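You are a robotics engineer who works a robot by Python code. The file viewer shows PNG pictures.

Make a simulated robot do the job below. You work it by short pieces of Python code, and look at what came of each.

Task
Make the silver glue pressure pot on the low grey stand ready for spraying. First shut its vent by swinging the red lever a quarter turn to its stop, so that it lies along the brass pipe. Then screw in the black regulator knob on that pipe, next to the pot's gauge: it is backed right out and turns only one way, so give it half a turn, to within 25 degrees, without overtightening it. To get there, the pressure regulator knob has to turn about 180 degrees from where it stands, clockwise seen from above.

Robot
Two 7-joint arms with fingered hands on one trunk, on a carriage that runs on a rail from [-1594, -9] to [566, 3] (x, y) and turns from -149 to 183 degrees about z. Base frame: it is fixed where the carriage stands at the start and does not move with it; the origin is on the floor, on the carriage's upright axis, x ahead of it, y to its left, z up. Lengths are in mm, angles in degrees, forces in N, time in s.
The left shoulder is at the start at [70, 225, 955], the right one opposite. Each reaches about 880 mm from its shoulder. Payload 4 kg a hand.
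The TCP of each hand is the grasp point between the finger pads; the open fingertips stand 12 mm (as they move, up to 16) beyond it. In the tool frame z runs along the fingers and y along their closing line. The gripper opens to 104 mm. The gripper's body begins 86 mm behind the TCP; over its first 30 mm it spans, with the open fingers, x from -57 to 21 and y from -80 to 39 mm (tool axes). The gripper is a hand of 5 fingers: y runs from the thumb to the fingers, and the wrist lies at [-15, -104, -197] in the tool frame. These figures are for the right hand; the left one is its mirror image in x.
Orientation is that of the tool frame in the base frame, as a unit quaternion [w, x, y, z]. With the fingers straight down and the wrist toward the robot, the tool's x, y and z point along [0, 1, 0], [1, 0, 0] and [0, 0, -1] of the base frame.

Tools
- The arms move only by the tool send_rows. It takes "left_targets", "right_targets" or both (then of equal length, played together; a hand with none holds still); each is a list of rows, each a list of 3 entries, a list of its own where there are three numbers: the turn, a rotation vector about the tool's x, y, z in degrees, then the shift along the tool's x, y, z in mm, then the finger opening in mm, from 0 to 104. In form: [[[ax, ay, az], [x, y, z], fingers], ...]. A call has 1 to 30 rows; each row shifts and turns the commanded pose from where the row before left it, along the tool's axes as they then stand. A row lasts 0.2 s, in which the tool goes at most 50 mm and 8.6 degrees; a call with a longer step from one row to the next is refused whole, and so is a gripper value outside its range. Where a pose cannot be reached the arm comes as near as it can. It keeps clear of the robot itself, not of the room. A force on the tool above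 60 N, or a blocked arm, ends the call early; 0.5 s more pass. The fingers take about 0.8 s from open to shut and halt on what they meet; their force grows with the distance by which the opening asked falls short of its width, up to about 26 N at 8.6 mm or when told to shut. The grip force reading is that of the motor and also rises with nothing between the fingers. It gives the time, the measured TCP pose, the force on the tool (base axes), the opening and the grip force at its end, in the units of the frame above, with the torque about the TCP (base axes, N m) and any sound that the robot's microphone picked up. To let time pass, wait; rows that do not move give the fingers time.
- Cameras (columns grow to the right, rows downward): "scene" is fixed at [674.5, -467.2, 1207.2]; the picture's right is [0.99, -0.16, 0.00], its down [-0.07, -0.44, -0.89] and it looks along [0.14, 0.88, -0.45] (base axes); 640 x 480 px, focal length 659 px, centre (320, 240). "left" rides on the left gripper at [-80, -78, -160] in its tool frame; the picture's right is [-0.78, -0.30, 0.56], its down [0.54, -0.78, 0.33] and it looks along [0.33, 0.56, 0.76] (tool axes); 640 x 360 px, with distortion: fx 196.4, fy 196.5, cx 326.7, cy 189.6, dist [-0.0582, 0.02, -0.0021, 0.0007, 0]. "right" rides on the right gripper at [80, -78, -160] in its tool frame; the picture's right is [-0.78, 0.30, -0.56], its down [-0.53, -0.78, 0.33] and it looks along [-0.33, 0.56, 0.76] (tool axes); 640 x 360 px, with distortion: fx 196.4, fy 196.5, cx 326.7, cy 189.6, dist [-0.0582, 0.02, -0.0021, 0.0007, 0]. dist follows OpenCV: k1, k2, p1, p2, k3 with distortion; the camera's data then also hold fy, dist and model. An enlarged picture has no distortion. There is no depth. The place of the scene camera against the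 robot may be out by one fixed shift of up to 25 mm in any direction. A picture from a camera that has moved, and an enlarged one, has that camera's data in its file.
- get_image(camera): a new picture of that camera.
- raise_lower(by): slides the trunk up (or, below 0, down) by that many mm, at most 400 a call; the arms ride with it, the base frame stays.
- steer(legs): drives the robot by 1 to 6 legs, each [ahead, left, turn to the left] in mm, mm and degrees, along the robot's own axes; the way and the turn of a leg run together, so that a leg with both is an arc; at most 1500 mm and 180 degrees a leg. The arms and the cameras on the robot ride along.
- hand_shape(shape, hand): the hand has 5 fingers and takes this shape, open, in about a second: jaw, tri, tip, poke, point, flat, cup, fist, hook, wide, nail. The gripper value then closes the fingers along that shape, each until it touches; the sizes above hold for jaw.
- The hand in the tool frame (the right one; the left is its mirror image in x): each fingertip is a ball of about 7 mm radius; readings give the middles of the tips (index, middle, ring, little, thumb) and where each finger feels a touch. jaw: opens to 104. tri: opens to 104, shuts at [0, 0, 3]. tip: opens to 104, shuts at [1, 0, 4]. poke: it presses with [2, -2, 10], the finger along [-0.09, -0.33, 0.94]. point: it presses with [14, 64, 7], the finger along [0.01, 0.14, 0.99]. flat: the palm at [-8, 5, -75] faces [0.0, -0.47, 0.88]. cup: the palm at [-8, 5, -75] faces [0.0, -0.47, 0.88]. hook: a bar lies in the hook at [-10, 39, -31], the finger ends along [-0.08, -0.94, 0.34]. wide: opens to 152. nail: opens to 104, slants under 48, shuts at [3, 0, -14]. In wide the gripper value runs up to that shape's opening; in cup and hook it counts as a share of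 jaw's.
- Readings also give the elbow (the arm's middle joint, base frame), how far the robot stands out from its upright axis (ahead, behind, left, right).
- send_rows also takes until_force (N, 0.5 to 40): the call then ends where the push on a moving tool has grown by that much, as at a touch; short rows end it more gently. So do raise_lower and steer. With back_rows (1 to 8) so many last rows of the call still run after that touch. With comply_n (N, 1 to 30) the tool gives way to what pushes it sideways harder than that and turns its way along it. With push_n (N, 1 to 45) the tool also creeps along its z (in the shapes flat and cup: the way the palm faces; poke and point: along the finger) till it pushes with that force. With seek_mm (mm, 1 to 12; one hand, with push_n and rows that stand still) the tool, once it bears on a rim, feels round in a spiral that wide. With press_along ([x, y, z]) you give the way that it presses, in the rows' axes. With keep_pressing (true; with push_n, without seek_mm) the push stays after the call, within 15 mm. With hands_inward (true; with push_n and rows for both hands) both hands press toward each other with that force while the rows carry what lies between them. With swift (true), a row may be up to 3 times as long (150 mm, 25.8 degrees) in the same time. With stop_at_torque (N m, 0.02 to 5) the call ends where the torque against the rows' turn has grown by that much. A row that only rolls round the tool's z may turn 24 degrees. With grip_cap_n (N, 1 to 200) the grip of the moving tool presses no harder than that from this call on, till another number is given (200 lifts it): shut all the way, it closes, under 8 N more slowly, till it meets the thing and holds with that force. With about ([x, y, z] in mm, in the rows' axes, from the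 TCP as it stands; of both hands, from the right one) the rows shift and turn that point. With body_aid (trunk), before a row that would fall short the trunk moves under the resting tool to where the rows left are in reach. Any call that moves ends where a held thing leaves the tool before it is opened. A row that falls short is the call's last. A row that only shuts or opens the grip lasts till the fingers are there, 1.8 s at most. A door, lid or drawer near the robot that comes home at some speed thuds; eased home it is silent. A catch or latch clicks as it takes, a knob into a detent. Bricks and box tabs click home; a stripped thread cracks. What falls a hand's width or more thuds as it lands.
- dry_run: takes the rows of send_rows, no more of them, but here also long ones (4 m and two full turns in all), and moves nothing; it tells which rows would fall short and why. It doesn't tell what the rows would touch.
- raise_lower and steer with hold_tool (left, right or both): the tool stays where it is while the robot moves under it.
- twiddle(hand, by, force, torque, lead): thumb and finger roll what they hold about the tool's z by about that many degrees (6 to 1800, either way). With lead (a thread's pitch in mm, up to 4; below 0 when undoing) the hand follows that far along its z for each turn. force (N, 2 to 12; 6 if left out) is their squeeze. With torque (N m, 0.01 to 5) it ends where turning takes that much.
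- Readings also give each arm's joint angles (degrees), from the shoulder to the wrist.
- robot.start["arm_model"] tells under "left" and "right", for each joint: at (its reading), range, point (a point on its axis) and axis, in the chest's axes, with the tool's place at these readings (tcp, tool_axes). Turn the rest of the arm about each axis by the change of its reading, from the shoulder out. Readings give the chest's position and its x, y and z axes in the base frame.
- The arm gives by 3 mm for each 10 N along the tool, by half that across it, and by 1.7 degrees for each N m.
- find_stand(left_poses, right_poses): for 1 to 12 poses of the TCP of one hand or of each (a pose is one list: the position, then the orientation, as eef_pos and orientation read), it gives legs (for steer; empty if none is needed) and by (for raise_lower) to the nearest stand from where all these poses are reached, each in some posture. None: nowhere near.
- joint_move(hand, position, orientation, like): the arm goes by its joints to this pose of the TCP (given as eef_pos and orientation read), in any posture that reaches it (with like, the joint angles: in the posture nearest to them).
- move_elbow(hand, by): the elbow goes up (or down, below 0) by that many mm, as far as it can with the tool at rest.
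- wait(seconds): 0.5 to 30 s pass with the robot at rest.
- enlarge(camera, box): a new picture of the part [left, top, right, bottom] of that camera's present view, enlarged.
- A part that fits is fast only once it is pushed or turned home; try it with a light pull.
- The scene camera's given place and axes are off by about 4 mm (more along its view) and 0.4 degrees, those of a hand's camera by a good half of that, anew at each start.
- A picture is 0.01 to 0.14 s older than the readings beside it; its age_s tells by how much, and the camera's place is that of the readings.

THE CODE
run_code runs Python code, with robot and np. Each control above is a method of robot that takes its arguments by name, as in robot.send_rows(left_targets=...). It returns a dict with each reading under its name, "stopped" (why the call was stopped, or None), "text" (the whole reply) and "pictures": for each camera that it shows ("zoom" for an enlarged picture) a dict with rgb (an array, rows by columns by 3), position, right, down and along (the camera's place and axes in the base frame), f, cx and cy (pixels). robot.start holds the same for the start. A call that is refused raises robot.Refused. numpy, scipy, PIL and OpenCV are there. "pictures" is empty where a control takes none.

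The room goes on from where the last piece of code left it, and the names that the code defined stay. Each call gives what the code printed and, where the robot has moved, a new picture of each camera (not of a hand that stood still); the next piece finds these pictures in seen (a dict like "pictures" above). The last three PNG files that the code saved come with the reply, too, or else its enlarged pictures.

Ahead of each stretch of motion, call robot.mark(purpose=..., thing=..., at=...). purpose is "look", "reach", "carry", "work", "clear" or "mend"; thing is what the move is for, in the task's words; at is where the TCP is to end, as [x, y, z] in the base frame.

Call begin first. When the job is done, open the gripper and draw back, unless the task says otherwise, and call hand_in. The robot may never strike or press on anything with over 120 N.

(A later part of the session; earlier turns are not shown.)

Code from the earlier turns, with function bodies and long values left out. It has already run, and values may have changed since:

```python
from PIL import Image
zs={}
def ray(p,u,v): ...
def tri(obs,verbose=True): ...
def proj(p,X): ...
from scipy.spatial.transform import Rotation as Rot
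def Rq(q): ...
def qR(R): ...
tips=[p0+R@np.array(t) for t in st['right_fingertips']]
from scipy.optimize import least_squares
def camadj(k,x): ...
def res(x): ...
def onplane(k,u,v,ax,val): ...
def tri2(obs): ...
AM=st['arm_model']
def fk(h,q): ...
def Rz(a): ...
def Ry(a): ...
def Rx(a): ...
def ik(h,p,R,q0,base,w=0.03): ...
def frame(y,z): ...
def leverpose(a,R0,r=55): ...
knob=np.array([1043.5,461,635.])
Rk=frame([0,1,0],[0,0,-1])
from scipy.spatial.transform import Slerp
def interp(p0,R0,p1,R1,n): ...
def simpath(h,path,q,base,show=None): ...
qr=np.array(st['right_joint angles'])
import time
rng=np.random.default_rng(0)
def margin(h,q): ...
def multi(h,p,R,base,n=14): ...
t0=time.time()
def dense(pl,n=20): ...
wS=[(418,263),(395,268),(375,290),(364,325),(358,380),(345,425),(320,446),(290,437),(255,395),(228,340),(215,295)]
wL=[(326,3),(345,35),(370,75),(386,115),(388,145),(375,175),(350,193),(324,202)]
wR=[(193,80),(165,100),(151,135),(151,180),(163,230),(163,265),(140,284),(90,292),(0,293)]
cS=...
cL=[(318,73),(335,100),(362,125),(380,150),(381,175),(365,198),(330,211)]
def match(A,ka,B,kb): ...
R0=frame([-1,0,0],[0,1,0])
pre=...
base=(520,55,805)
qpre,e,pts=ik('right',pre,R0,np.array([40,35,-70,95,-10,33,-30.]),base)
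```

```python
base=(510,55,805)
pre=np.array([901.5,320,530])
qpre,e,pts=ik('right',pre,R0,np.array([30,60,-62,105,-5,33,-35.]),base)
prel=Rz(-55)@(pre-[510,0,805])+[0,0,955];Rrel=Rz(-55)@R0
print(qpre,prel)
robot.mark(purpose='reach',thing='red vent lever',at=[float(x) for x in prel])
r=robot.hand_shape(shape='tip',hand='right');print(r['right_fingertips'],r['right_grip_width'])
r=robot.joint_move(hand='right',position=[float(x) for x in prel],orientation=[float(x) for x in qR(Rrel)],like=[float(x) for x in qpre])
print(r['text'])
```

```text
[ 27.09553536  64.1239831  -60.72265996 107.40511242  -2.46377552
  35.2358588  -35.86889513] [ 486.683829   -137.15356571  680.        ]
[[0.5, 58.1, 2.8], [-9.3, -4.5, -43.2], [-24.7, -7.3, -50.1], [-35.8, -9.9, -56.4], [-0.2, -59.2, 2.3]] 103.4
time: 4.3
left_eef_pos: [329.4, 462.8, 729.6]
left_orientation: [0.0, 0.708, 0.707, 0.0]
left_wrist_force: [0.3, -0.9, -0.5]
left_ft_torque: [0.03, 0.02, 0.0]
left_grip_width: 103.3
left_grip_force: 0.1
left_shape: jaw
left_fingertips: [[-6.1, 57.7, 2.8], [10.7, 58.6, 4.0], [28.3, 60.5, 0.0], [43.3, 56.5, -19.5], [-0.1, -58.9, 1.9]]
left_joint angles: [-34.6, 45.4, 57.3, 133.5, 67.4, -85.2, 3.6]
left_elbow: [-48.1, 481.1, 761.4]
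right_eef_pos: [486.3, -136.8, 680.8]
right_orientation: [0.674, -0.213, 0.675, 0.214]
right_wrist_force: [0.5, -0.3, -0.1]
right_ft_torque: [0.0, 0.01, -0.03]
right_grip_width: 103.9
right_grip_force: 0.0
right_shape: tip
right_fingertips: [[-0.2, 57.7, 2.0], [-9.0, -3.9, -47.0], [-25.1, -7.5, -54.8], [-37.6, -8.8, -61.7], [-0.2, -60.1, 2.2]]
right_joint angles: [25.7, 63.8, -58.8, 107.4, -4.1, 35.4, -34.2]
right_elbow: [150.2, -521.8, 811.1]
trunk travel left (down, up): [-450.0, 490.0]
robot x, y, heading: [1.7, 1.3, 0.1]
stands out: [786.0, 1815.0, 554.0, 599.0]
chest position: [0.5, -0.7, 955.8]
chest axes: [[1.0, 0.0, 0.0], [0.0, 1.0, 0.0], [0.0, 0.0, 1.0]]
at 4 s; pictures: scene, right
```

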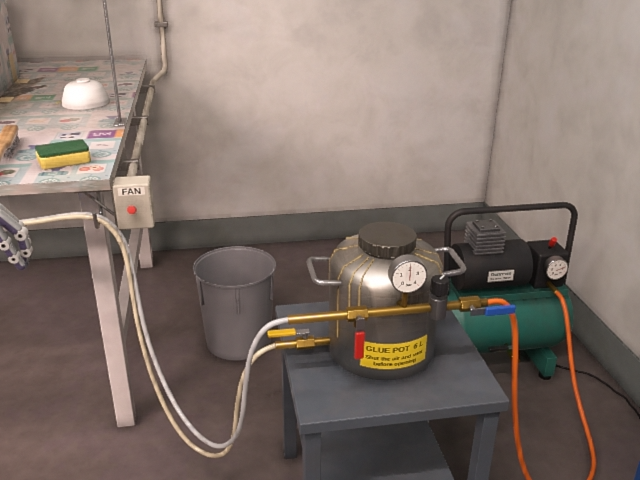

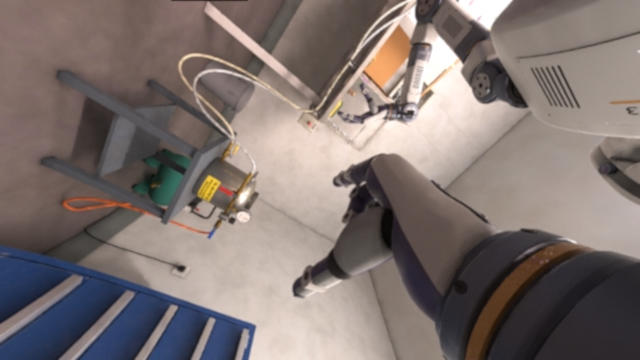

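```python
zs['r4']=robot.enlarge(camera='right',box=[185,160,275,245])['pictures']['zoom']
zs['r5']=robot.enlarge(camera='right',box=[260,0,480,160])['pictures']['zoom']
zs['s5']=robot.enlarge(camera='scene',box=[0,140,200,290])['pictures']['zoom']
for k in ['r4','r5','s5']: Image.fromarray(zs[k]['rgb']).save(k+'.png')
```

```text
at 4 s; pictures: r4.png, r5.png, s5.png
```

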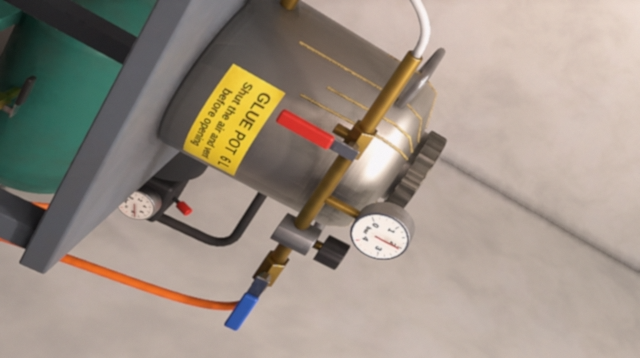

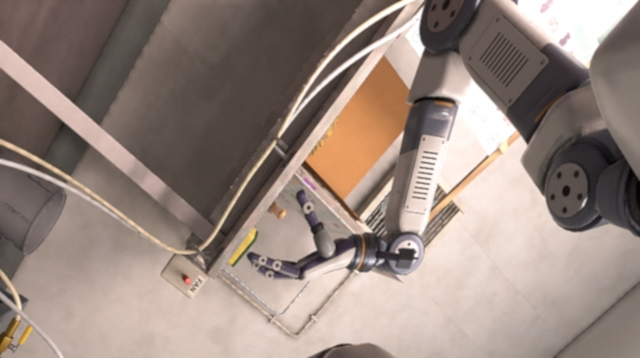

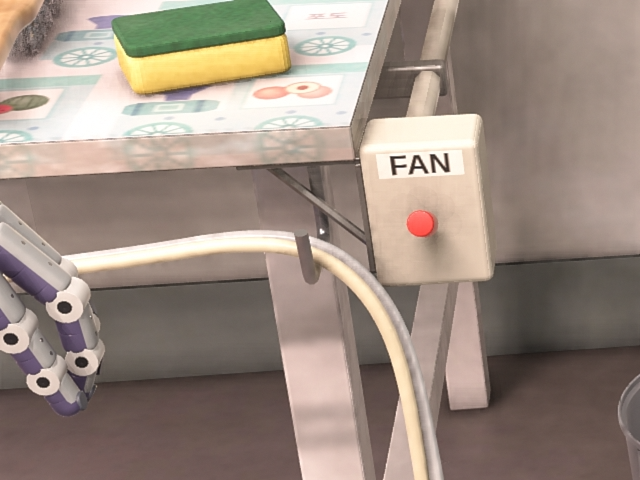

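```python
print('fan button',tri2([('s5',421,223),('r5',187,279)]))
print('hook',tri2([('s5',308,270),('r5',192,252)]))
print('redbot',tri2([('s2',297,411),('r4',279,116)]),tri2([('r0',264,271),('r4',279,116)]))
print('knobtop',tri2([('s1',302,173),('r4',344,257)]))
print('gauge',tri2([('s1',121,162),('r4',380,236)]))
```

```text
fan button (array([510.3, 737.8, 684.8]), [7.2, 7.2])
hook (array([449.6, 725.8, 661. ]), [0.7, 0.7])
redbot (array([897.6, 436.5, 517.5]), [6.0, 6.0]) (array([889.7, 428.8, 522.3]), [3.2, 3.2])
knobtop (array([1040.3,  469.6,  644.6]), [6.5, 6.5])
gauge (array([981.6, 454.6, 661.6]), [6.3, 6.3])
at 4 s; pictures: none, as the robot has not moved
```

```python
robot.mark(purpose='reach',thing='red vent lever',at=[901.5,320,680])
r=robot.steer(legs=[[470,-243,55]])
print(r['text'])
```

```text
time: 7.6
left_eef_pos: [326.8, 536.8, 728.9]
left_orientation: [0.001, 0.296, 0.955, 0.0]
left_wrist_force: [-0.5, 0.0, -0.6]
left_ft_torque: [-0.02, 0.03, 0.03]
left_grip_width: 103.3
left_grip_force: 0.1
left_shape: jaw
left_fingertips: [[-6.1, 57.7, 2.8], [10.7, 58.6, 4.0], [28.3, 60.5, 0.0], [43.3, 56.5, -19.5], [-0.1, -58.9, 1.9]]
left_joint angles: [-34.6, 45.4, 57.3, 133.5, 67.4, -85.2, 3.6]
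left_elbow: [98.4, 230.6, 763.3]
right_eef_pos: [910.8, 326.2, 680.2]
right_orientation: [-0.496, 0.504, -0.498, -0.502]
right_wrist_force: [0.0, 1.4, -0.1]
right_ft_torque: [-0.01, -0.02, -0.03]
right_grip_width: 103.9
right_grip_force: 0.1
right_shape: tip
right_fingertips: [[-0.2, 57.7, 2.0], [-9.0, -3.9, -47.0], [-25.1, -7.5, -54.8], [-37.6, -8.8, -61.7], [-0.2, -60.1, 2.2]]
right_joint angles: [25.7, 63.7, -58.9, 107.4, -4.2, 35.4, -34.3]
right_elbow: [1040.2, -167.2, 810.6]
trunk travel left (down, up): [-450.0, 490.0]
robot x, y, heading: [525.8, 2.5, 55.5]
stands out: [533.0, 1436.0, 1993.0, 598.0]
chest position: [523.8, 3.5, 955.4]
chest axes: [[0.5654, 0.8248, 0.0001], [-0.8248, 0.5654, -0.001], [-0.0009, 0.0005, 1.0]]
cut short: leg 1
at 8 s; pictures: scene, right, left
```

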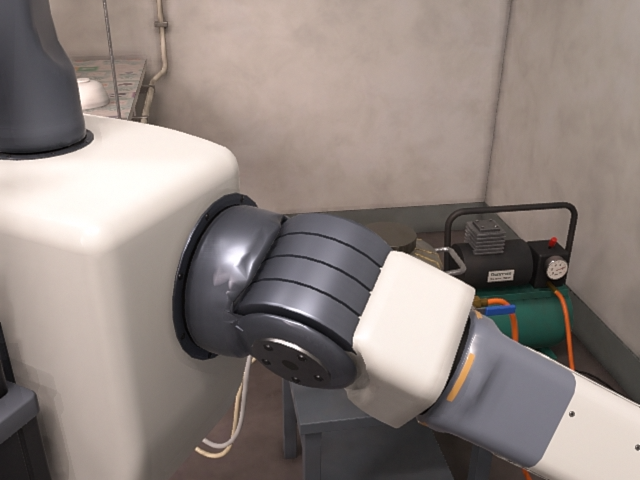

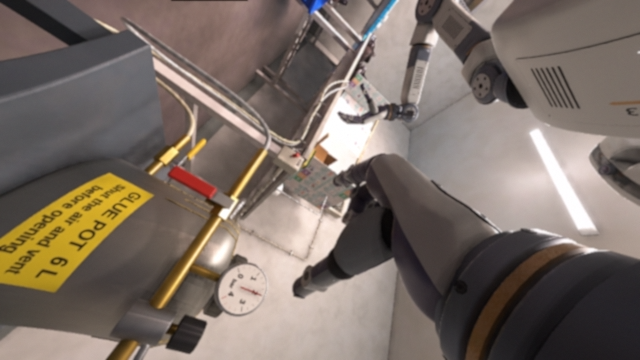

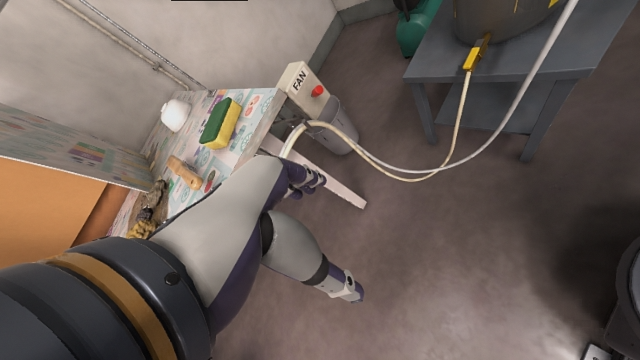

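```python
zs['r6']=robot.enlarge(camera='right',box=[150,145,270,235])['pictures']['zoom']
zs['r7']=robot.enlarge(camera='right',box=[100,250,290,360])['pictures']['zoom']
robot.mark(purpose='reach',thing='red vent lever',at=[910.8,326,530])
r=robot.raise_lower(by=-150)
print(r['text'])
for k in ['r6','r7']: Image.fromarray(zs[k]['rgb']).save(k+'.png')
```

```text
time: 10.0
left_eef_pos: [328.2, 536.2, 579.5]
left_orientation: [0.0, 0.297, 0.955, 0.0]
left_wrist_force: [0.6, -0.5, -0.3]
left_ft_torque: [-0.01, 0.03, -0.02]
left_grip_width: 103.3
left_grip_force: 0.1
left_shape: jaw
left_fingertips: [[-6.1, 57.7, 2.8], [10.7, 58.6, 4.0], [28.3, 60.5, 0.0], [43.3, 56.5, -19.5], [-0.1, -58.9, 1.9]]
left_joint angles: [-34.7, 45.4, 57.2, 133.5, 67.3, -85.1, 3.5]
left_elbow: [100.6, 229.0, 615.0]
right_eef_pos: [911.8, 326.0, 530.8]
right_orientation: [0.496, -0.503, 0.498, 0.503]
right_wrist_force: [0.3, 0.0, -0.6]
right_ft_torque: [-0.01, -0.02, -0.03]
right_grip_width: 103.9
right_grip_force: 0.1
right_shape: tip
right_fingertips: [[-0.2, 57.7, 2.0], [-9.0, -3.9, -47.0], [-25.1, -7.5, -54.8], [-37.6, -8.8, -61.7], [-0.2, -60.1, 2.2]]
right_joint angles: [25.7, 63.7, -58.8, 107.3, -4.2, 35.5, -34.3]
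right_elbow: [1040.3, -165.5, 660.8]
trunk travel left (down, up): [-300.0, 640.0]
robot x, y, heading: [526.3, 2.5, 55.5]
stands out: [533.0, 1435.0, 1993.0, 598.0]
chest position: [523.9, 3.3, 807.6]
chest axes: [[0.5652, 0.8249, -0.0001], [-0.8249, 0.5652, 0.0], [0.0001, 0.0001, 1.0]]
at 10 s; pictures: scene, right, left, r6.png, r7.png
```

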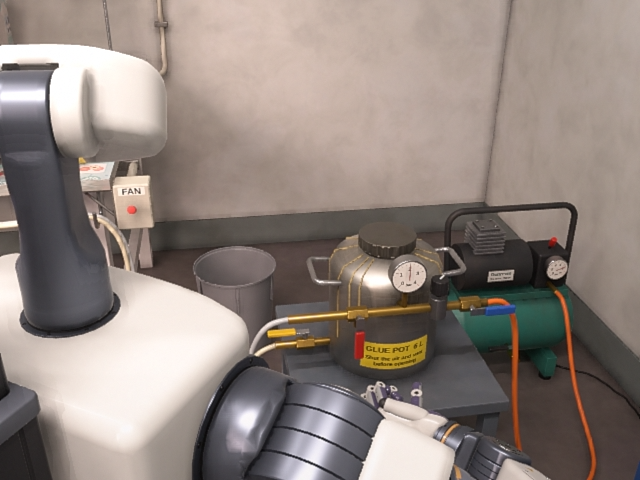

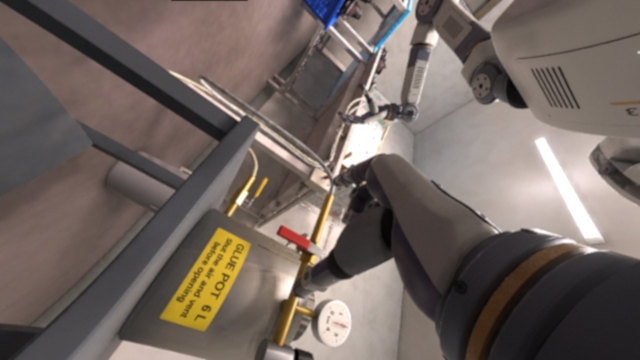

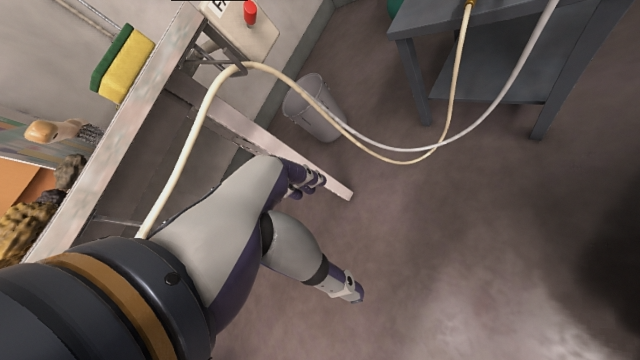

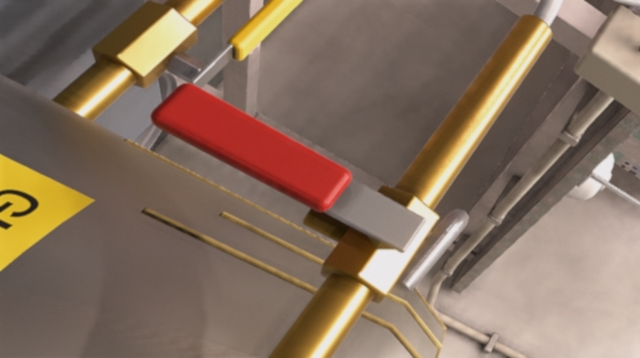

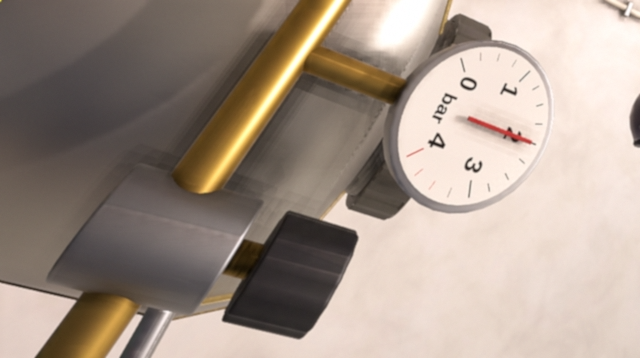

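```python
cur=r
zs['r8']=robot.enlarge(camera='right',box=[255,205,345,275])['pictures']['zoom']
zs['r9']=robot.enlarge(camera='right',box=[240,280,370,360])['pictures']['zoom']
zs['s6']=robot.enlarge(camera='scene',box=[330,335,450,425])['pictures']['zoom']
for k in ['r8','r9','s6']: Image.fromarray(zs[k]['rgb']).save(k+'.png')
```

```text
at 10 s; pictures: r8.png, r9.png, s6.png
```

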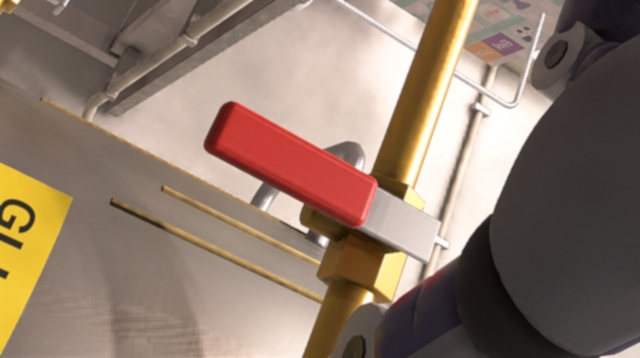

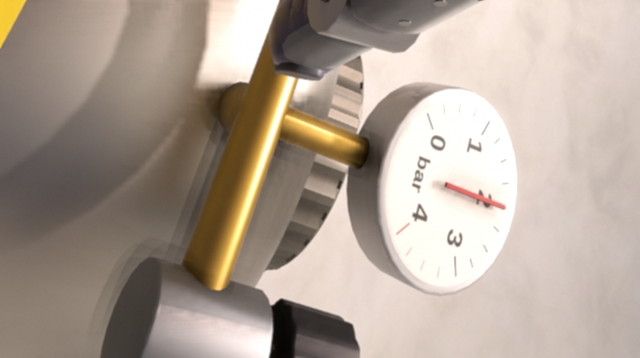

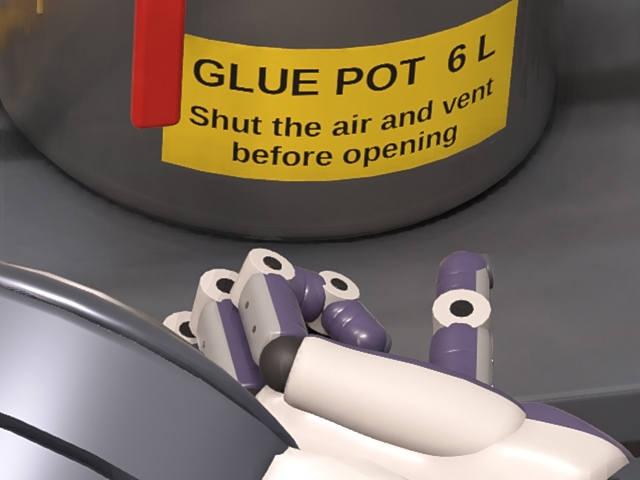

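```python
P={
'redbot':[('s2',297,409),('r0',266,269),('l1',422,290),('r6',172,102),('r8',221,127),('r4',280,116)],
'redtop':[('s2',303,261),('r0',260,183),('r6',337,191),('r8',366,203)],
'steeltop':[('s2',305,174),('r1',214,246),('r6',413,235),('r8',433,243)],
'needle0':[('s1',120,183),('r7',469,119),('r9',446,185)],
'needle1':[('s1',126,95),('r7',532,142),('r9',505,207)],
'redtick':[('s1',171,211),('r7',415,153),('r9',402,229)],
'labelTL':[('r0',166,181),('r6',94,201),('r8',73,198),('r4',233,65)],
'bluetip':[('s0',627,264),('r0',556,13),('l1',267,52),('r4',231,327)],
'pipeL':[('s0',22,293),('l1',368,324),('r2',193,78),('r6',538,25),('r4',414,56)],
'knobc':[('s1',301,212),('r7',291,275),('r4',332,252)],
'bodyc':[('s1',287,337),('r7',157,241),('r4',297,234)],
'corner':[('s',508,401),('r0',549,264),('l0',423,147),('r4',44,273)],
}
Rc=Rq(cur['right_orientation']);pc=np.array(cur['right_eef_pos'])
known=[(tips[4],('sh',87,325)),(tips[2],('sh',541,343)),(tips[3],('sh',532,320)),(pc+Rc@np.array(cur['right_fingertips'][4]),('s6',465,270))]
shots={'r0':0,'r1':0,'r2':0,'r4':1,'r6':2,'r7':2,'r8':3,'r9':3}
def bundle(P,known,shots):
    names=list(P);ns=max(shots.values())+1;off=18+6*ns
    def cam(k,x):
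        p=dict(zs[k]);i={'s':0,'r':1,'l':2}[k[0]]
        C=np.column_stack([p['right'],p['down'],p['along']])
        t=C@x[i*6:i*6+3];rv=C@x[i*6+3:i*6+6]
        if k in shots:
            j=18+6*shots[k];t=t+x[j:j+3];rv=rv+x[j+3:j+6]
        Rr=Rot.from_rotvec(np.radians(rv)).as_matrix()
        p['position']=np.array(p['position'])+t
        for a in ['right','down','along']:p[a]=Rr@np.array(p[a])
        return p
    def res(x):
        r=list(x[0:3]/15)+list(x[3:6]/0.4)+list(x[6:9]/2.3)+list(x[9:12]/0.25)+list(x[12:15]/2.3)+list(x[15:18]/0.25)
        r+=list((x[18:off].reshape(-1,6)/[.7,.7,.7,.1,.1,.1]).ravel())
        cs={}
        def C(k):
            if k not in cs: cs[k]=cam(k,x)
            return cs[k]
        for i,n in enumerate(names):
            X=x[off+3*i:off+3+3*i]
            for k,u,v in P[n]:
                p=C(k);dist=np.linalg.norm(X-p['position'])
                r+=list((proj(p,X)-[u,v])/p['f']*dist/1.0)
        for X,(k,u,v) in known:
            p=C(k);dist=np.linalg.norm(X-p['position'])
            r+=list((proj(p,X)-[u,v])/p['f']*dist/1.5)
        return np.array(r)
    x0=np.concatenate([np.zeros(off)]+[tri(P[n])[0] for n in names])
    s=least_squares(res,x0,loss='soft_l1',f_scale=2);x=s.x
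    print(np.round(x[:off].reshape(-1,6),2),s.cost)
    out={}
    for i,n in enumerate(names):
        X=x[off+3*i:off+3+3*i];out[n]=X
        print(n,np.round(X,1),[(k,round(float(np.linalg.norm(proj(cam(k,x),X)-[u,v])/zs[k]['f']*np.linalg.norm(X-zs[k]['position'])),1)) for k,u,v in P[n]])
    for X,(k,u,v) in known: print(k,np.round(proj(cam(k,x),X)-[u,v],1))
    return out,(lambda k:cam(k,x))
np.set_printoptions(suppress=True,linewidth=160)
pts3,camf=bundle(P,known,shots)
```

```text
[[ 1.64 -5.08 11.14 -0.11  0.43 -0.45]
 [-0.94  0.39 -3.22 -0.05 -0.03 -0.16]
 [-2.59 -2.22  2.57 -0.1   0.16  0.03]
 [-0.34 -0.02 -0.11 -0.01 -0.05  0.11]
 [ 0.04 -0.06  0.25  0.14  0.03 -0.08]
 [ 0.26  0.2  -0.37 -0.06 -0.01 -0.04]
 [-0.49 -0.47 -0.04  0.01 -0.02  0.05]] 212.92510244161605
redbot [901.3 431.8 518.3] [('s2', 0.6), ('r0', 1.4), ('l1', 3.7), ('r6', 0.8), ('r8', 1.3), ('r4', 1.5)]
redtop [901.6 431.8 569.7] [('s2', 0.2), ('r0', 0.3), ('r6', 0.2), ('r8', 0.4)]
steeltop [901.8 433.7 596.6] [('s2', 0.9), ('r1', 0.4), ('r6', 0.3), ('r8', 0.4)]
needle0 [983.9 444.1 658.1] [('s1', 0.2), ('r7', 0.2), ('r9', 0.2)]
needle1 [983.4 443.8 685.8] [('s1', 0.2), ('r7', 0.2), ('r9', 0.1)]
redtick [1000.1  446.6  646.3] [('s1', 0.2), ('r7', 0.3), ('r9', 0.2)]
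labelTL [921.6 500.9 502.9] [('r0', 0.8), ('r6', 1.2), ('r8', 0.9), ('r4', 68.0)]
bluetip [1173.5  434.1  590.9] [('s0', 0.7), ('r0', 1.4), ('l1', 3.2), ('r4', 1.5)]
pipeL [784.4 459.7 590.4] [('s0', 0.3), ('l1', 0.9), ('r2', 1.7), ('r6', 2.6), ('r4', 1.9)]
knobc [1044.9  463.4  632.2] [('s1', 0.2), ('r7', 0.3), ('r4', 0.6)]
bodyc [1045.4  463.8  590.4] [('s1', 0.9), ('r7', 0.8), ('r4', 2.2)]
corner [1171.6  399.6  417.7] [('s', 0.3), ('r0', 0.2), ('l0', 1.0), ('r4', 1.0)]
sh [ 2.  -2.1]
sh [-1.4 -0.9]
sh [-3.4  0.4]
s6 [0.1 9.3]
at 10 s; pictures: none, as the robot has not moved
```

```python
P['labelTL'][-1]=('r4',285,92)
pts3,camf=bundle(P,known,shots)
def rows_from(p,R,poses,grips):
    rows=[];p=np.array(p,float)
    if np.isscalar(grips):grips=[grips]*len(poses)
    for (p1,R1),g in zip(poses,grips):
        rv=np.degrees(Rot.from_matrix(R.T@R1).as_rotvec());sh=R.T@(np.array(p1)-p)
        rows.append([[round(float(x),3) for x in rv],[round(float(x),3) for x in sh],float(g)])
        p=np.array(p1,float);R=R1
    return rows
def pose(r,h='right'): return np.array(r[h+'_eef_pos']),Rq(r[h+'_orientation'])
piv=np.array([901.6,433.0,589.5])
pg,_=leverpose(0,R0,57)
p,R=pose(cur)
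def ease(n): 
    t=np.linspace(0,1,n+1)[1:];return t*t*(3-2*t)
s=Slerp([0,1],Rot.from_matrix([R,R0]))
app=[]
for t in ease(7):
    tl=min(1,t*1.5)
    q=p+(pg-p)*np.array([tl,t,tl]);app.append((q,s(tl).as_matrix()))
gr=[90,72,56,46,44,44,44]
sw=[leverpose(a,R0,57) for a in np.arange(7.5,91,7.5)]
print(robot.dry_run(right_targets=rows_from(p,R,app+sw,gr+[10]*len(sw)))['text'])
```

```text
[[ 1.57 -5.45 10.64 -0.13  0.43 -0.46]
 [-1.07  0.5  -3.27 -0.03 -0.04 -0.18]
 [-2.54 -2.15  2.62 -0.12  0.16  0.02]
 [-0.25 -0.03 -0.1  -0.   -0.05  0.09]
 [-0.03 -0.19  0.21  0.08  0.01 -0.07]
 [ 0.25  0.32 -0.41 -0.05  0.   -0.04]
 [-0.45 -0.41  0.03  0.02 -0.01  0.05]] 33.39830785882026
redbot [901.4 432.  518.1] [('s2', 0.6), ('r0', 1.2), ('l1', 3.9), ('r6', 1.1), ('r8', 1.4), ('r4', 0.8)]
redtop [901.7 432.  569.6] [('s2', 0.2), ('r0', 0.3), ('r6', 0.2), ('r8', 0.4)]
steeltop [901.9 433.9 596.6] [('s2', 0.7), ('r1', 0.4), ('r6', 0.3), ('r8', 0.3)]
needle0 [984.  444.  658.1] [('s1', 0.2), ('r7', 0.2), ('r9', 0.2)]
needle1 [983.5 443.8 685.8] [('s1', 0.2), ('r7', 0.1), ('r9', 0.1)]
redtick [1000.2  446.6  646.3] [('s1', 0.2), ('r7', 0.2), ('r9', 0.2)]
labelTL [921.7 500.9 503.5] [('r0', 0.3), ('r6', 0.4), ('r8', 0.2), ('r4', 1.0)]
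bluetip [1174.3  434.6  590.4] [('s0', 0.5), ('r0', 1.1), ('l1', 3.2), ('r4', 1.7)]
pipeL [784.4 459.9 590.1] [('s0', 0.3), ('l1', 0.9), ('r2', 1.9), ('r6', 2.4), ('r4', 2.5)]
knobc [1045.   463.5  631.9] [('s1', 0.1), ('r7', 0.1), ('r4', 0.1)]
bodyc [1045.5  464.   590.3] [('s1', 0.8), ('r7', 0.6), ('r4', 1.5)]
corner [1172.5  400.1  416.9] [('s', 0.4), ('r0', 0.4), ('l0', 1.0), ('r4', 1.0)]
sh [ 2.6 -2.1]
sh [-1.2 -0.8]
sh [-3.2  0.5]
s6 [-0.5  9. ]
every row is in reach
right fingertips at the last pose, as now bent (base frame): [[844.0, 435.0, 647.0], [853.0, 387.0, 585.0], [869.0, 379.0, 582.0], [881.0, 372.0, 581.0], [844.0, 436.0, 529.0]]
at 10 s; pictures: scene
```

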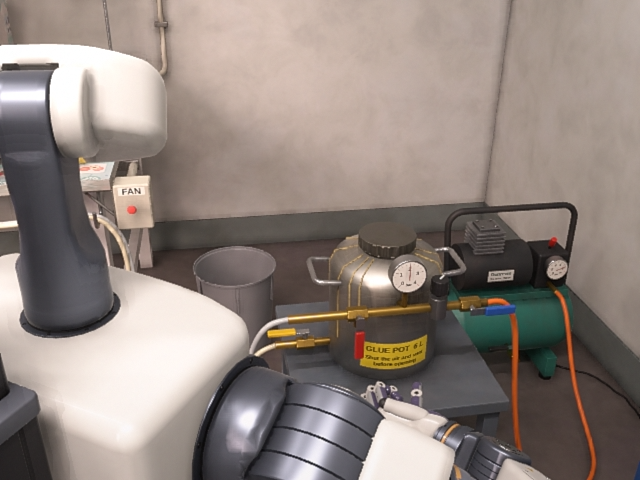

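```python
piv=np.array([901.6,433.5,590.0]);RL=57
pg,_=leverpose(0,R0,RL)
app=[]
for t in ease(7):
    tl=min(1,t*1.5)
    q=p+(pg-p)*np.array([tl,t,tl]);app.append((q,s(tl).as_matrix()))
robot.mark(purpose='reach',thing='red vent lever',at=[float(x) for x in pg])
cur=robot.send_rows(right_targets=rows_from(p,R,app,[90,72,56,46,40,40,40]))
def show(r): print('\n'.join(l for l in r['text'].split('\n') if not l.startswith(('left_','chest','stands','trunk','robot x'))))
show(cur)
zs['r10']=robot.enlarge(camera='right',box=[260,160,400,300])['pictures']['zoom']
zs['s7']=robot.enlarge(camera='scene',box=[305,300,425,390])['pictures']['zoom']
for k in ['r10','s7']: Image.fromarray(zs[k]['rgb']).save(k+'.png')
```

```text
time: 11.9
right_eef_pos: [899.5, 434.2, 533.2]
right_orientation: [0.499, -0.501, 0.499, 0.501]
right_wrist_force: [0.4, -1.4, 0.0]
right_ft_torque: [-0.04, 0.02, -0.01]
right_grip_width: 37.1
right_grip_force: 0.0
right_shape: tip
right_fingertips: [[0.2, 25.8, 4.1], [-9.0, -3.9, -47.0], [-25.1, -7.0, -56.3], [-37.6, -8.8, -61.7], [-0.5, -27.6, 4.0]]
right_joint angles: [39.6, 48.3, -65.7, 95.3, -11.4, 30.4, -24.8]
right_elbow: [1037.5, -68.2, 630.2]
right joints allow a turn about the tool's z of: [220.0, -230.0]
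at 12 s; pictures: scene, right, r10.png, s7.png
```

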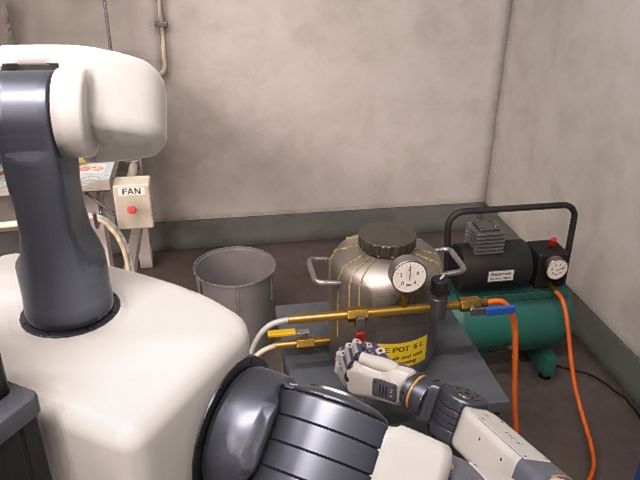

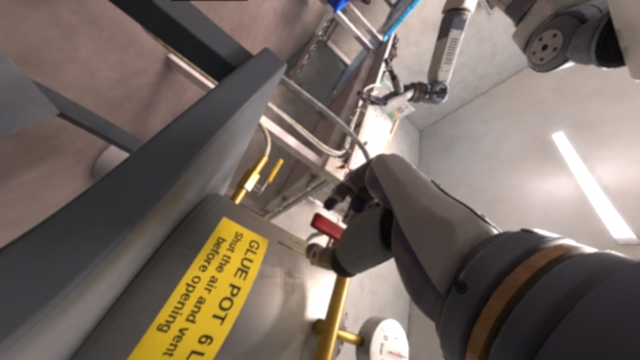

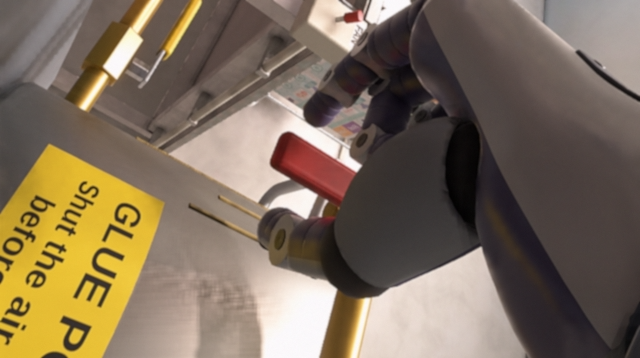

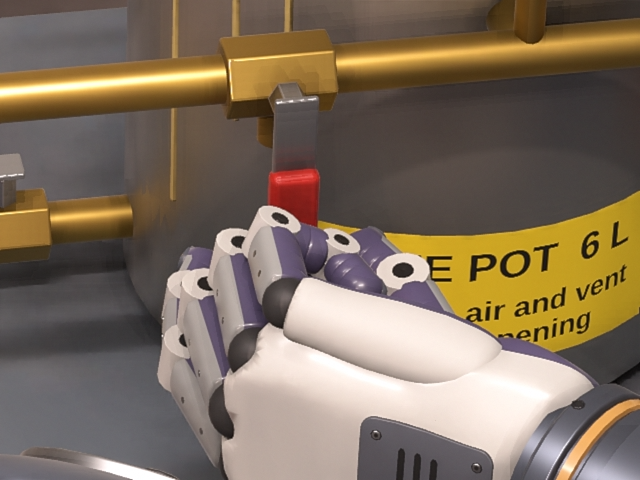

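```python
c=camf('r10');print(proj(c,pts3['redbot']))
p,R=pose(cur)
for i in (0,4): print(proj(c,p+R@np.array(cur['right_fingertips'][i])))
robot.mark(purpose='reach',thing='red vent lever',at=[901.2,432.7,533])
cur=robot.send_rows(right_targets=[[[0,0,0],[0,-1.6,-1.5],22],[[0,0,0],[0,0,0],0]],grip_cap_n=20)
show(cur)
zs['r11']=robot.enlarge(camera='right',box=[280,180,370,270])['pictures']['zoom']
Image.fromarray(zs['r11']['rgb']).save('r11.png')
```

```text
[276.91979753 145.08618707]
[318.58662361 110.19967971]
[278.7191346  227.98010599]
time: 13.5
right_eef_pos: [902.0, 433.2, 533.0]
right_orientation: [0.499, -0.501, 0.499, 0.501]
right_wrist_force: [0.1, 0.9, 1.3]
right_ft_torque: [-0.01, 0.03, -0.01]
right_grip_width: 10.8
right_grip_force: 19.9
right_shape: tip
right_fingertips: [[0.8, 11.8, 3.9], [-9.2, -4.2, -49.9], [-25.2, -6.8, -57.7], [-35.6, -7.7, -65.4], [0.2, -11.9, 2.5]]
right_touch: [[0.6, 8.1, 4.1], -, -, -, [-0.2, -8.4, 3.2]]
right_joint angles: [39.4, 48.6, -65.5, 95.5, -11.3, 30.7, -24.9]
right_elbow: [1039.6, -74.1, 630.4]
right joints allow a turn about the tool's z of: [220.0, -230.0]
at 14 s; pictures: scene, right, r11.png
```

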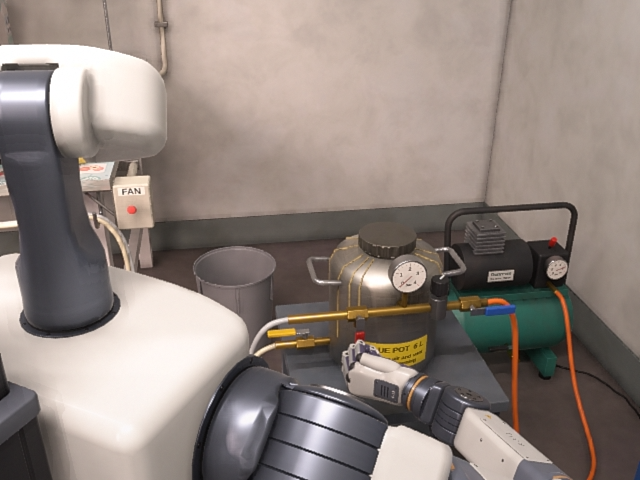

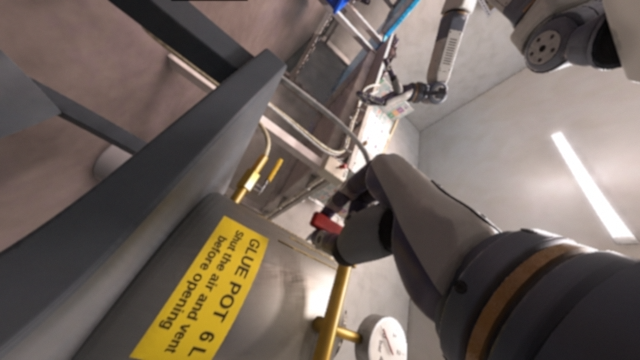

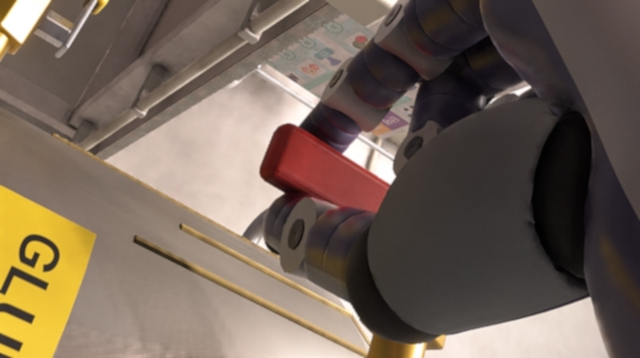

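```python
p,R=pose(cur);pA,RA=p.copy(),R.copy()
def arc(a): return piv+Ry(a)@(pA-piv),Ry(a)@RA
angs=list(np.arange(6,85,6.))
robot.mark(purpose='work',thing='red vent lever',at=[float(x) for x in arc(90)[0]])
cur=robot.send_rows(right_targets=rows_from(p,R,[arc(a) for a in angs],0),until_force=14)
show(cur)
p,R=pose(cur);print('angle',np.degrees(Rot.from_matrix(R@RA.T).as_rotvec()))
zs['r12']=robot.enlarge(camera='right',box=[260,160,400,300])['pictures']['zoom']
zs['s8']=robot.enlarge(camera='scene',box=[290,245,460,372])['pictures']['zoom']
for k in ['r12','s8']: Image.fromarray(zs[k]['rgb']).save(k+'.png')
```

```text
time: 17.8
right_eef_pos: [845.7, 431.8, 581.3]
right_orientation: [0.037, -0.038, 0.706, 0.707]
right_wrist_force: [0.5, -4.2, -3.7]
right_ft_torque: [-0.09, -0.03, 0.01]
right_grip_width: 9.6
right_grip_force: 19.7
right_shape: tip
right_fingertips: [[0.8, 11.8, 3.9], [-7.9, -2.2, -59.3], [-25.0, -4.2, -66.3], [-36.9, -5.9, -69.9], [1.5, -11.8, 3.3]]
right_touch: [[0.7, 8.3, 3.1], -, -, -, [1.7, -8.3, 3.1]]
right_joint angles: [11.9, 26.9, -43.9, 98.8, 32.5, 38.4, -13.9]
right_elbow: [906.5, -80.5, 504.0]
right joints allow a turn about the tool's z of: [70.0, -270.0]
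angle [-0.16784627 83.92313363 -0.06121747]
at 18 s; pictures: scene, right, r12.png, s8.png
```

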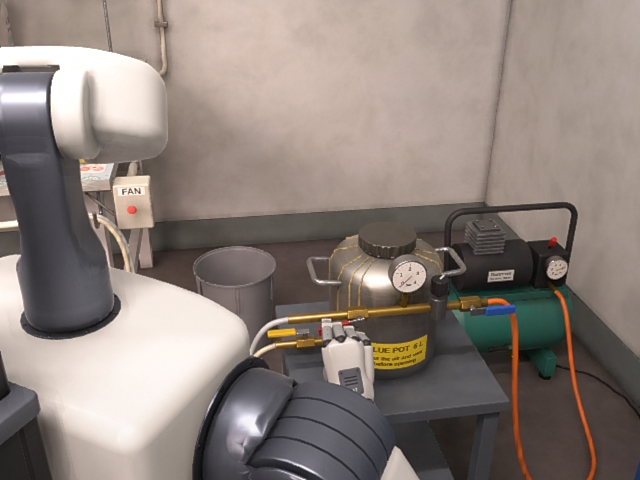

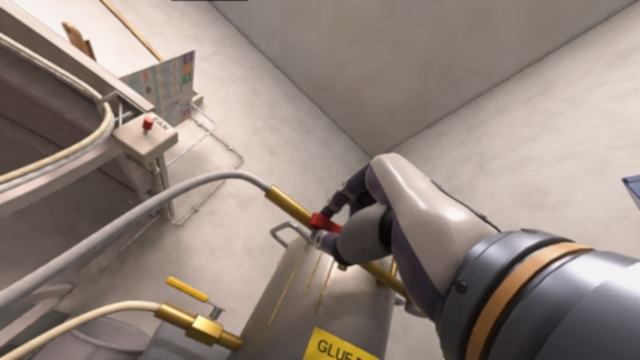

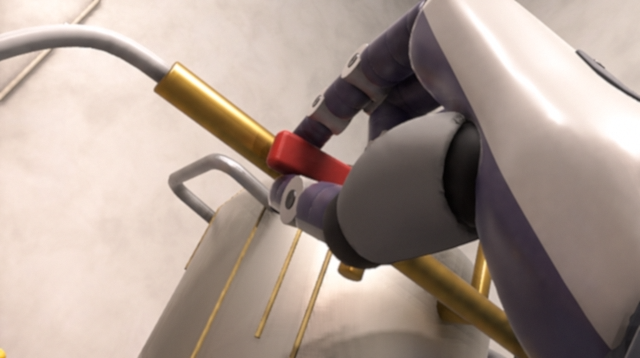

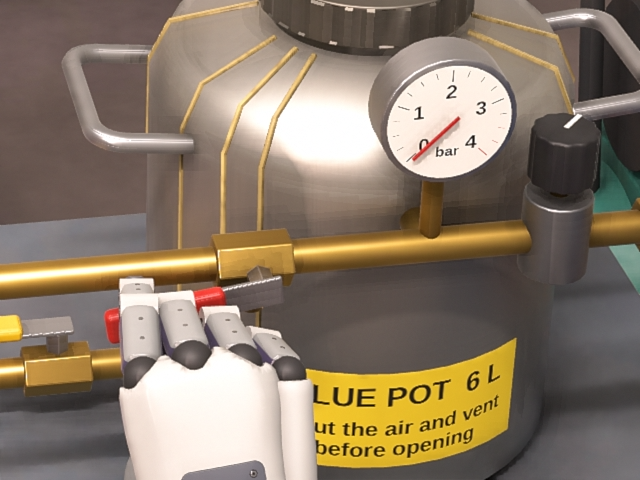

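```python
p,R=arc(84)
cur=robot.send_rows(right_targets=rows_from(p,R,[arc(a) for a in np.arange(86,99,2.)],0),until_force=6)
show(cur)
p,R=pose(cur);print('angle',np.degrees(Rot.from_matrix(R@RA.T).as_rotvec()), np.degrees(np.arctan2(piv[0]-p[0],piv[2]-p[2])))
zs['s9']=robot.enlarge(camera='scene',box=[290,280,396,360])['pictures']['zoom']
for k in ['s9']: Image.fromarray(zs[k]['rgb']).save(k+'.png')
```

```text
time: 19.8
right_eef_pos: [844.7, 432.5, 591.6]
right_orientation: [-0.033, 0.037, 0.708, 0.705]
right_wrist_force: [2.2, -0.8, -5.5]
right_ft_torque: [-0.09, 0.01, 0.0]
right_grip_width: 9.6
right_grip_force: 19.6
right_shape: tip
right_fingertips: [[3.0, 10.0, 3.0], [-7.9, -2.2, -59.3], [-25.0, -4.2, -66.3], [-36.9, -5.9, -69.9], [-0.1, -13.9, 3.0]]
right_touch: [[1.6, 6.3, 3.4], -, -, -, [-0.1, -10.5, 2.8]]
right_joint angles: [8.0, 22.7, -40.3, 101.5, 38.6, 35.6, -13.1]
right_elbow: [880.3, -84.9, 491.9]
right joints allow a turn about the tool's z of: [50.0, -280.0]
stopped in row 7 (right hand): the force on the tool changed by as much as was asked; the commanded pose now lies on the row's line, as far along as the tool got
angle [-0.12683141 95.67203971 -0.62486725] 91.61070468295088
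at 20 s; pictures: scene, right, s9.png
```

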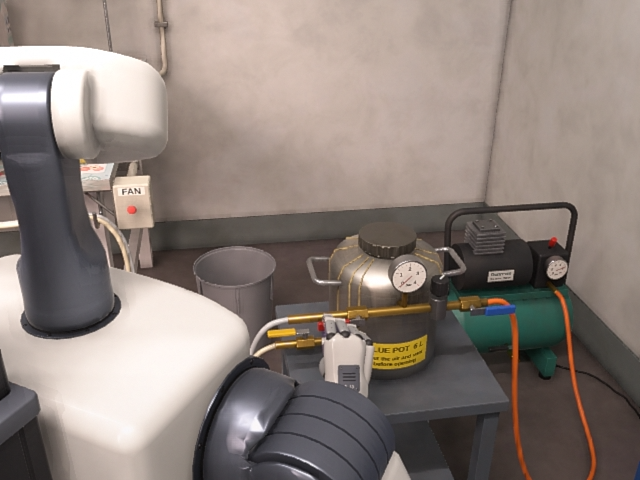

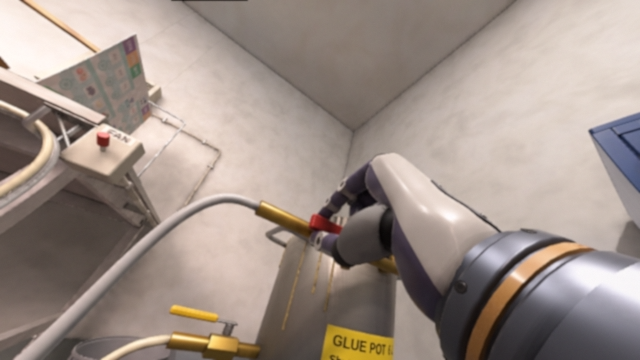

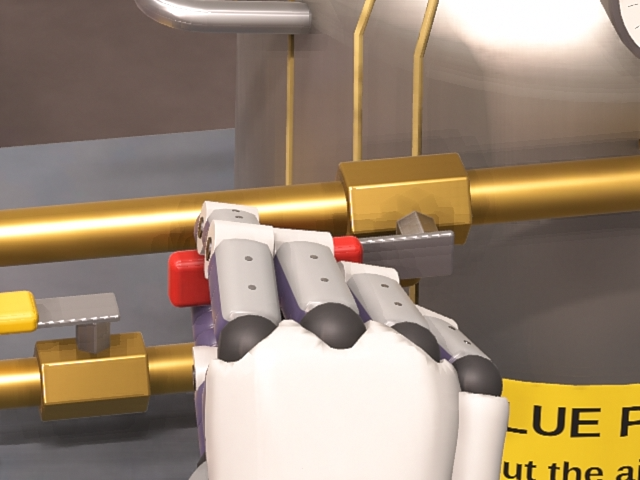

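```python
from scipy.interpolate import CubicSpline
def onpl(k,u,v,ax,val):
    o,d=ray(camf(k),u,v);return o+(val-o[ax])/d[ax]*d
kc=onpl('s1',302,173,1,463.5);print('knob top',kc)
m0,m1=onpl('s1',303,171,2,kc[2]),onpl('s1',326,152,2,kc[2]);az0=np.degrees(np.arctan2(*(m1-m0)[[1,0]]));print(m0,m1,'mark azimuth',az0)
print('width',onpl('s1',247,178,1,463.5),onpl('s1',358,178,1,463.5))
p,R=pose(cur)
above=np.array([1045,463.5,672.])
W=np.array([p,p+[0,-22,0],p+[12,-50,8],[925,368,640],[1005,385,690],[1040,435,694],above])
d=np.r_[0,np.cumsum(np.linalg.norm(np.diff(W,axis=0),axis=1))];cs=CubicSpline(d,W)
sl=Slerp([0,1],Rot.from_matrix([R,Rk]))
N=18;tt=np.linspace(0,1,N+1)[1:];ss=(0.45*tt+0.55*tt*tt*(3-2*tt))*d[-1]
def rotfrac(s):
    u=np.clip((s-15)/(d[-1]-40),0,1);return 0.7*u+0.3*u*u*(3-2*u)
path=[(cs(s),sl(rotfrac(s)).as_matrix()) for s in ss]
grips=list(np.linspace(36,54,N))
def handpts(w): return [((0,w/2+7,4),8),((3,w/2+20,-15),10),((8,w/2+28,-35),11),((14,28,-75),12),((0,-w/2-7,4),8),((0,-w/2-15,-22),11),((3,-48,-65),20),((-10,28,-24),11),((-28,28,-26),11),((-46,25,-35),11),((-9,8,-26),10),((80,-78,-160),30)]
def dcyl(X,c,ax,r,h):
    v=X-np.array(c);a=abs(v[ax]);v[ax]=0;rr=np.linalg.norm(v);return np.hypot(max(rr-r,0),max(a-h,0))
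obs={'gauge':((984,459,659),1,33,14),'knob':((1045,463.5,632),2,17,12),'pipe':((960,462,590),0,16,200),'pot':((984,589,520),2,108,100),'lid':((984,589,660),2,50,14)}
for (q,Rr),w in zip(path,grips):
    c={n:min(dcyl(q+Rr@np.array(t,float),*o)-r for t,r in handpts(w)) for n,o in obs.items()}
    print(np.round(q),{n:round(v) for n,v in c.items()})
rows=[[[0,0,0],[0,0,0],34]]+rows_from(p,R,path,grips)
print(max(np.linalg.norm(r[0]) for r in rows),max(np.linalg.norm(r[1]) for r in rows))
print(robot.dry_run(right_targets=rows+[[[0,0,0],[0,0,34],50]])['text'])
```

```text
knob top [1044.12201133  463.5         644.69264944]
[1044.76806622  464.53560502  644.69264944] [1054.78946043  473.89987798  644.69264944] mark azimuth 43.0585726976287
width [1027.96775351  463.5         644.45076863] [1060.98654542  463.5         641.60451707]
[844. 423. 591.] {'gauge': 80, 'knob': 143, 'pipe': 19, 'pot': 97, 'lid': 157}
[845. 410. 592.] {'gauge': 87, 'knob': 148, 'pipe': 30, 'pot': 105, 'lid': 166}
[849. 395. 595.] {'gauge': 93, 'knob': 151, 'pipe': 44, 'pot': 113, 'lid': 173}
[858. 381. 600.] {'gauge': 96, 'knob': 151, 'pipe': 56, 'pot': 118, 'lid': 177}
[871. 372. 608.] {'gauge': 93, 'knob': 145, 'pipe': 66, 'pot': 118, 'lid': 176}
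[889. 368. 618.] {'gauge': 80, 'knob': 133, 'pipe': 71, 'pot': 113, 'lid': 168}
[910. 367. 631.] {'gauge': 64, 'knob': 118, 'pipe': 75, 'pot': 105, 'lid': 158}
[931. 368. 644.] {'gauge': 51, 'knob': 105, 'pipe': 80, 'pot': 100, 'lid': 148}
[952. 369. 658.] {'gauge': 44, 'knob': 96, 'pipe': 85, 'pot': 98, 'lid': 141}
[972. 371. 671.] {'gauge': 40, 'knob': 83, 'pipe': 90, 'pot': 98, 'lid': 134}
[990. 376. 682.] {'gauge': 32, 'knob': 71, 'pipe': 93, 'pot': 97, 'lid': 128}
[1006.  386.  691.] {'gauge': 23, 'knob': 61, 'pipe': 92, 'pot': 94, 'lid': 116}
[1020.  401.  696.] {'gauge': 17, 'knob': 51, 'pipe': 89, 'pot': 87, 'lid': 102}
[1032.  418.  697.] {'gauge': 20, 'knob': 45, 'pipe': 84, 'pot': 79, 'lid': 87}
[1039.  434.  694.] {'gauge': 24, 'knob': 40, 'pipe': 78, 'pot': 69, 'lid': 72}
[1044.  447.  688.] {'gauge': 25, 'knob': 32, 'pipe': 72, 'pot': 58, 'lid': 58}
[1045.  457.  680.] {'gauge': 27, 'knob': 26, 'pipe': 67, 'pot': 49, 'lid': 48}
[1045.  464.  672.] {'gauge': 25, 'knob': 21, 'pipe': 60, 'pot': 40, 'lid': 39}
8.305479757365013 25.31339686806178
every row is in reach
right fingertips at the last pose, as now bent (base frame): [[1042.0, 474.0, 634.0], [1053.0, 461.0, 696.0], [1070.0, 459.0, 703.0], [1082.0, 457.0, 707.0], [1045.0, 450.0, 634.0]]
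at 20 s; pictures: scene
```

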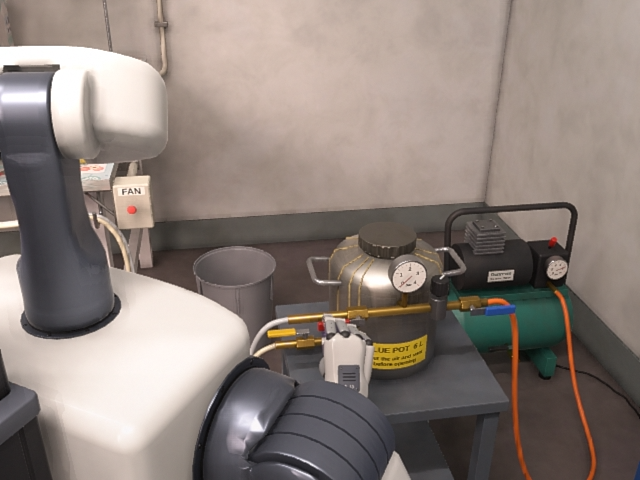

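```python
robot.mark(purpose='clear',thing='red vent lever',at=[float(x) for x in path[2][0]])
robot.mark(purpose='reach',thing='black regulator knob',at=[float(x) for x in above])
cur=robot.send_rows(right_targets=rows)
show(cur)
zs['r13']=robot.enlarge(camera='right',box=[255,175,375,275])['pictures']['zoom']
zs['s10']=robot.enlarge(camera='scene',box=[290,280,396,360])['pictures']['zoom']
zs['s11']=robot.enlarge(camera='scene',box=[385,235,491,315])['pictures']['zoom']
for k in ['r13','s10','s11']: Image.fromarray(zs[k]['rgb']).save(k+'.png')
```

```text
time: 25.3
right_eef_pos: [1045.6, 463.3, 670.5]
right_orientation: [-0.001, -0.001, 1.0, 0.004]
right_wrist_force: [-0.3, 0.7, 0.1]
right_ft_torque: [0.03, -0.01, 0.01]
right_grip_width: 52.9
right_grip_force: 0.0
right_shape: tip
right_fingertips: [[0.1, 33.7, 4.8], [-7.7, -3.6, -47.7], [-25.3, -7.2, -55.1], [-36.5, -8.7, -61.9], [0.2, -34.6, 3.1]]
right_joint angles: [63.6, 23.3, -28.7, 80.1, 52.4, -91.1, -5.1]
right_elbow: [1017.6, 102.3, 677.5]
right joints allow a turn about the tool's z of: [150.0, -70.0]
at 25 s; pictures: scene, right, r13.png, s10.png, s11.png
```

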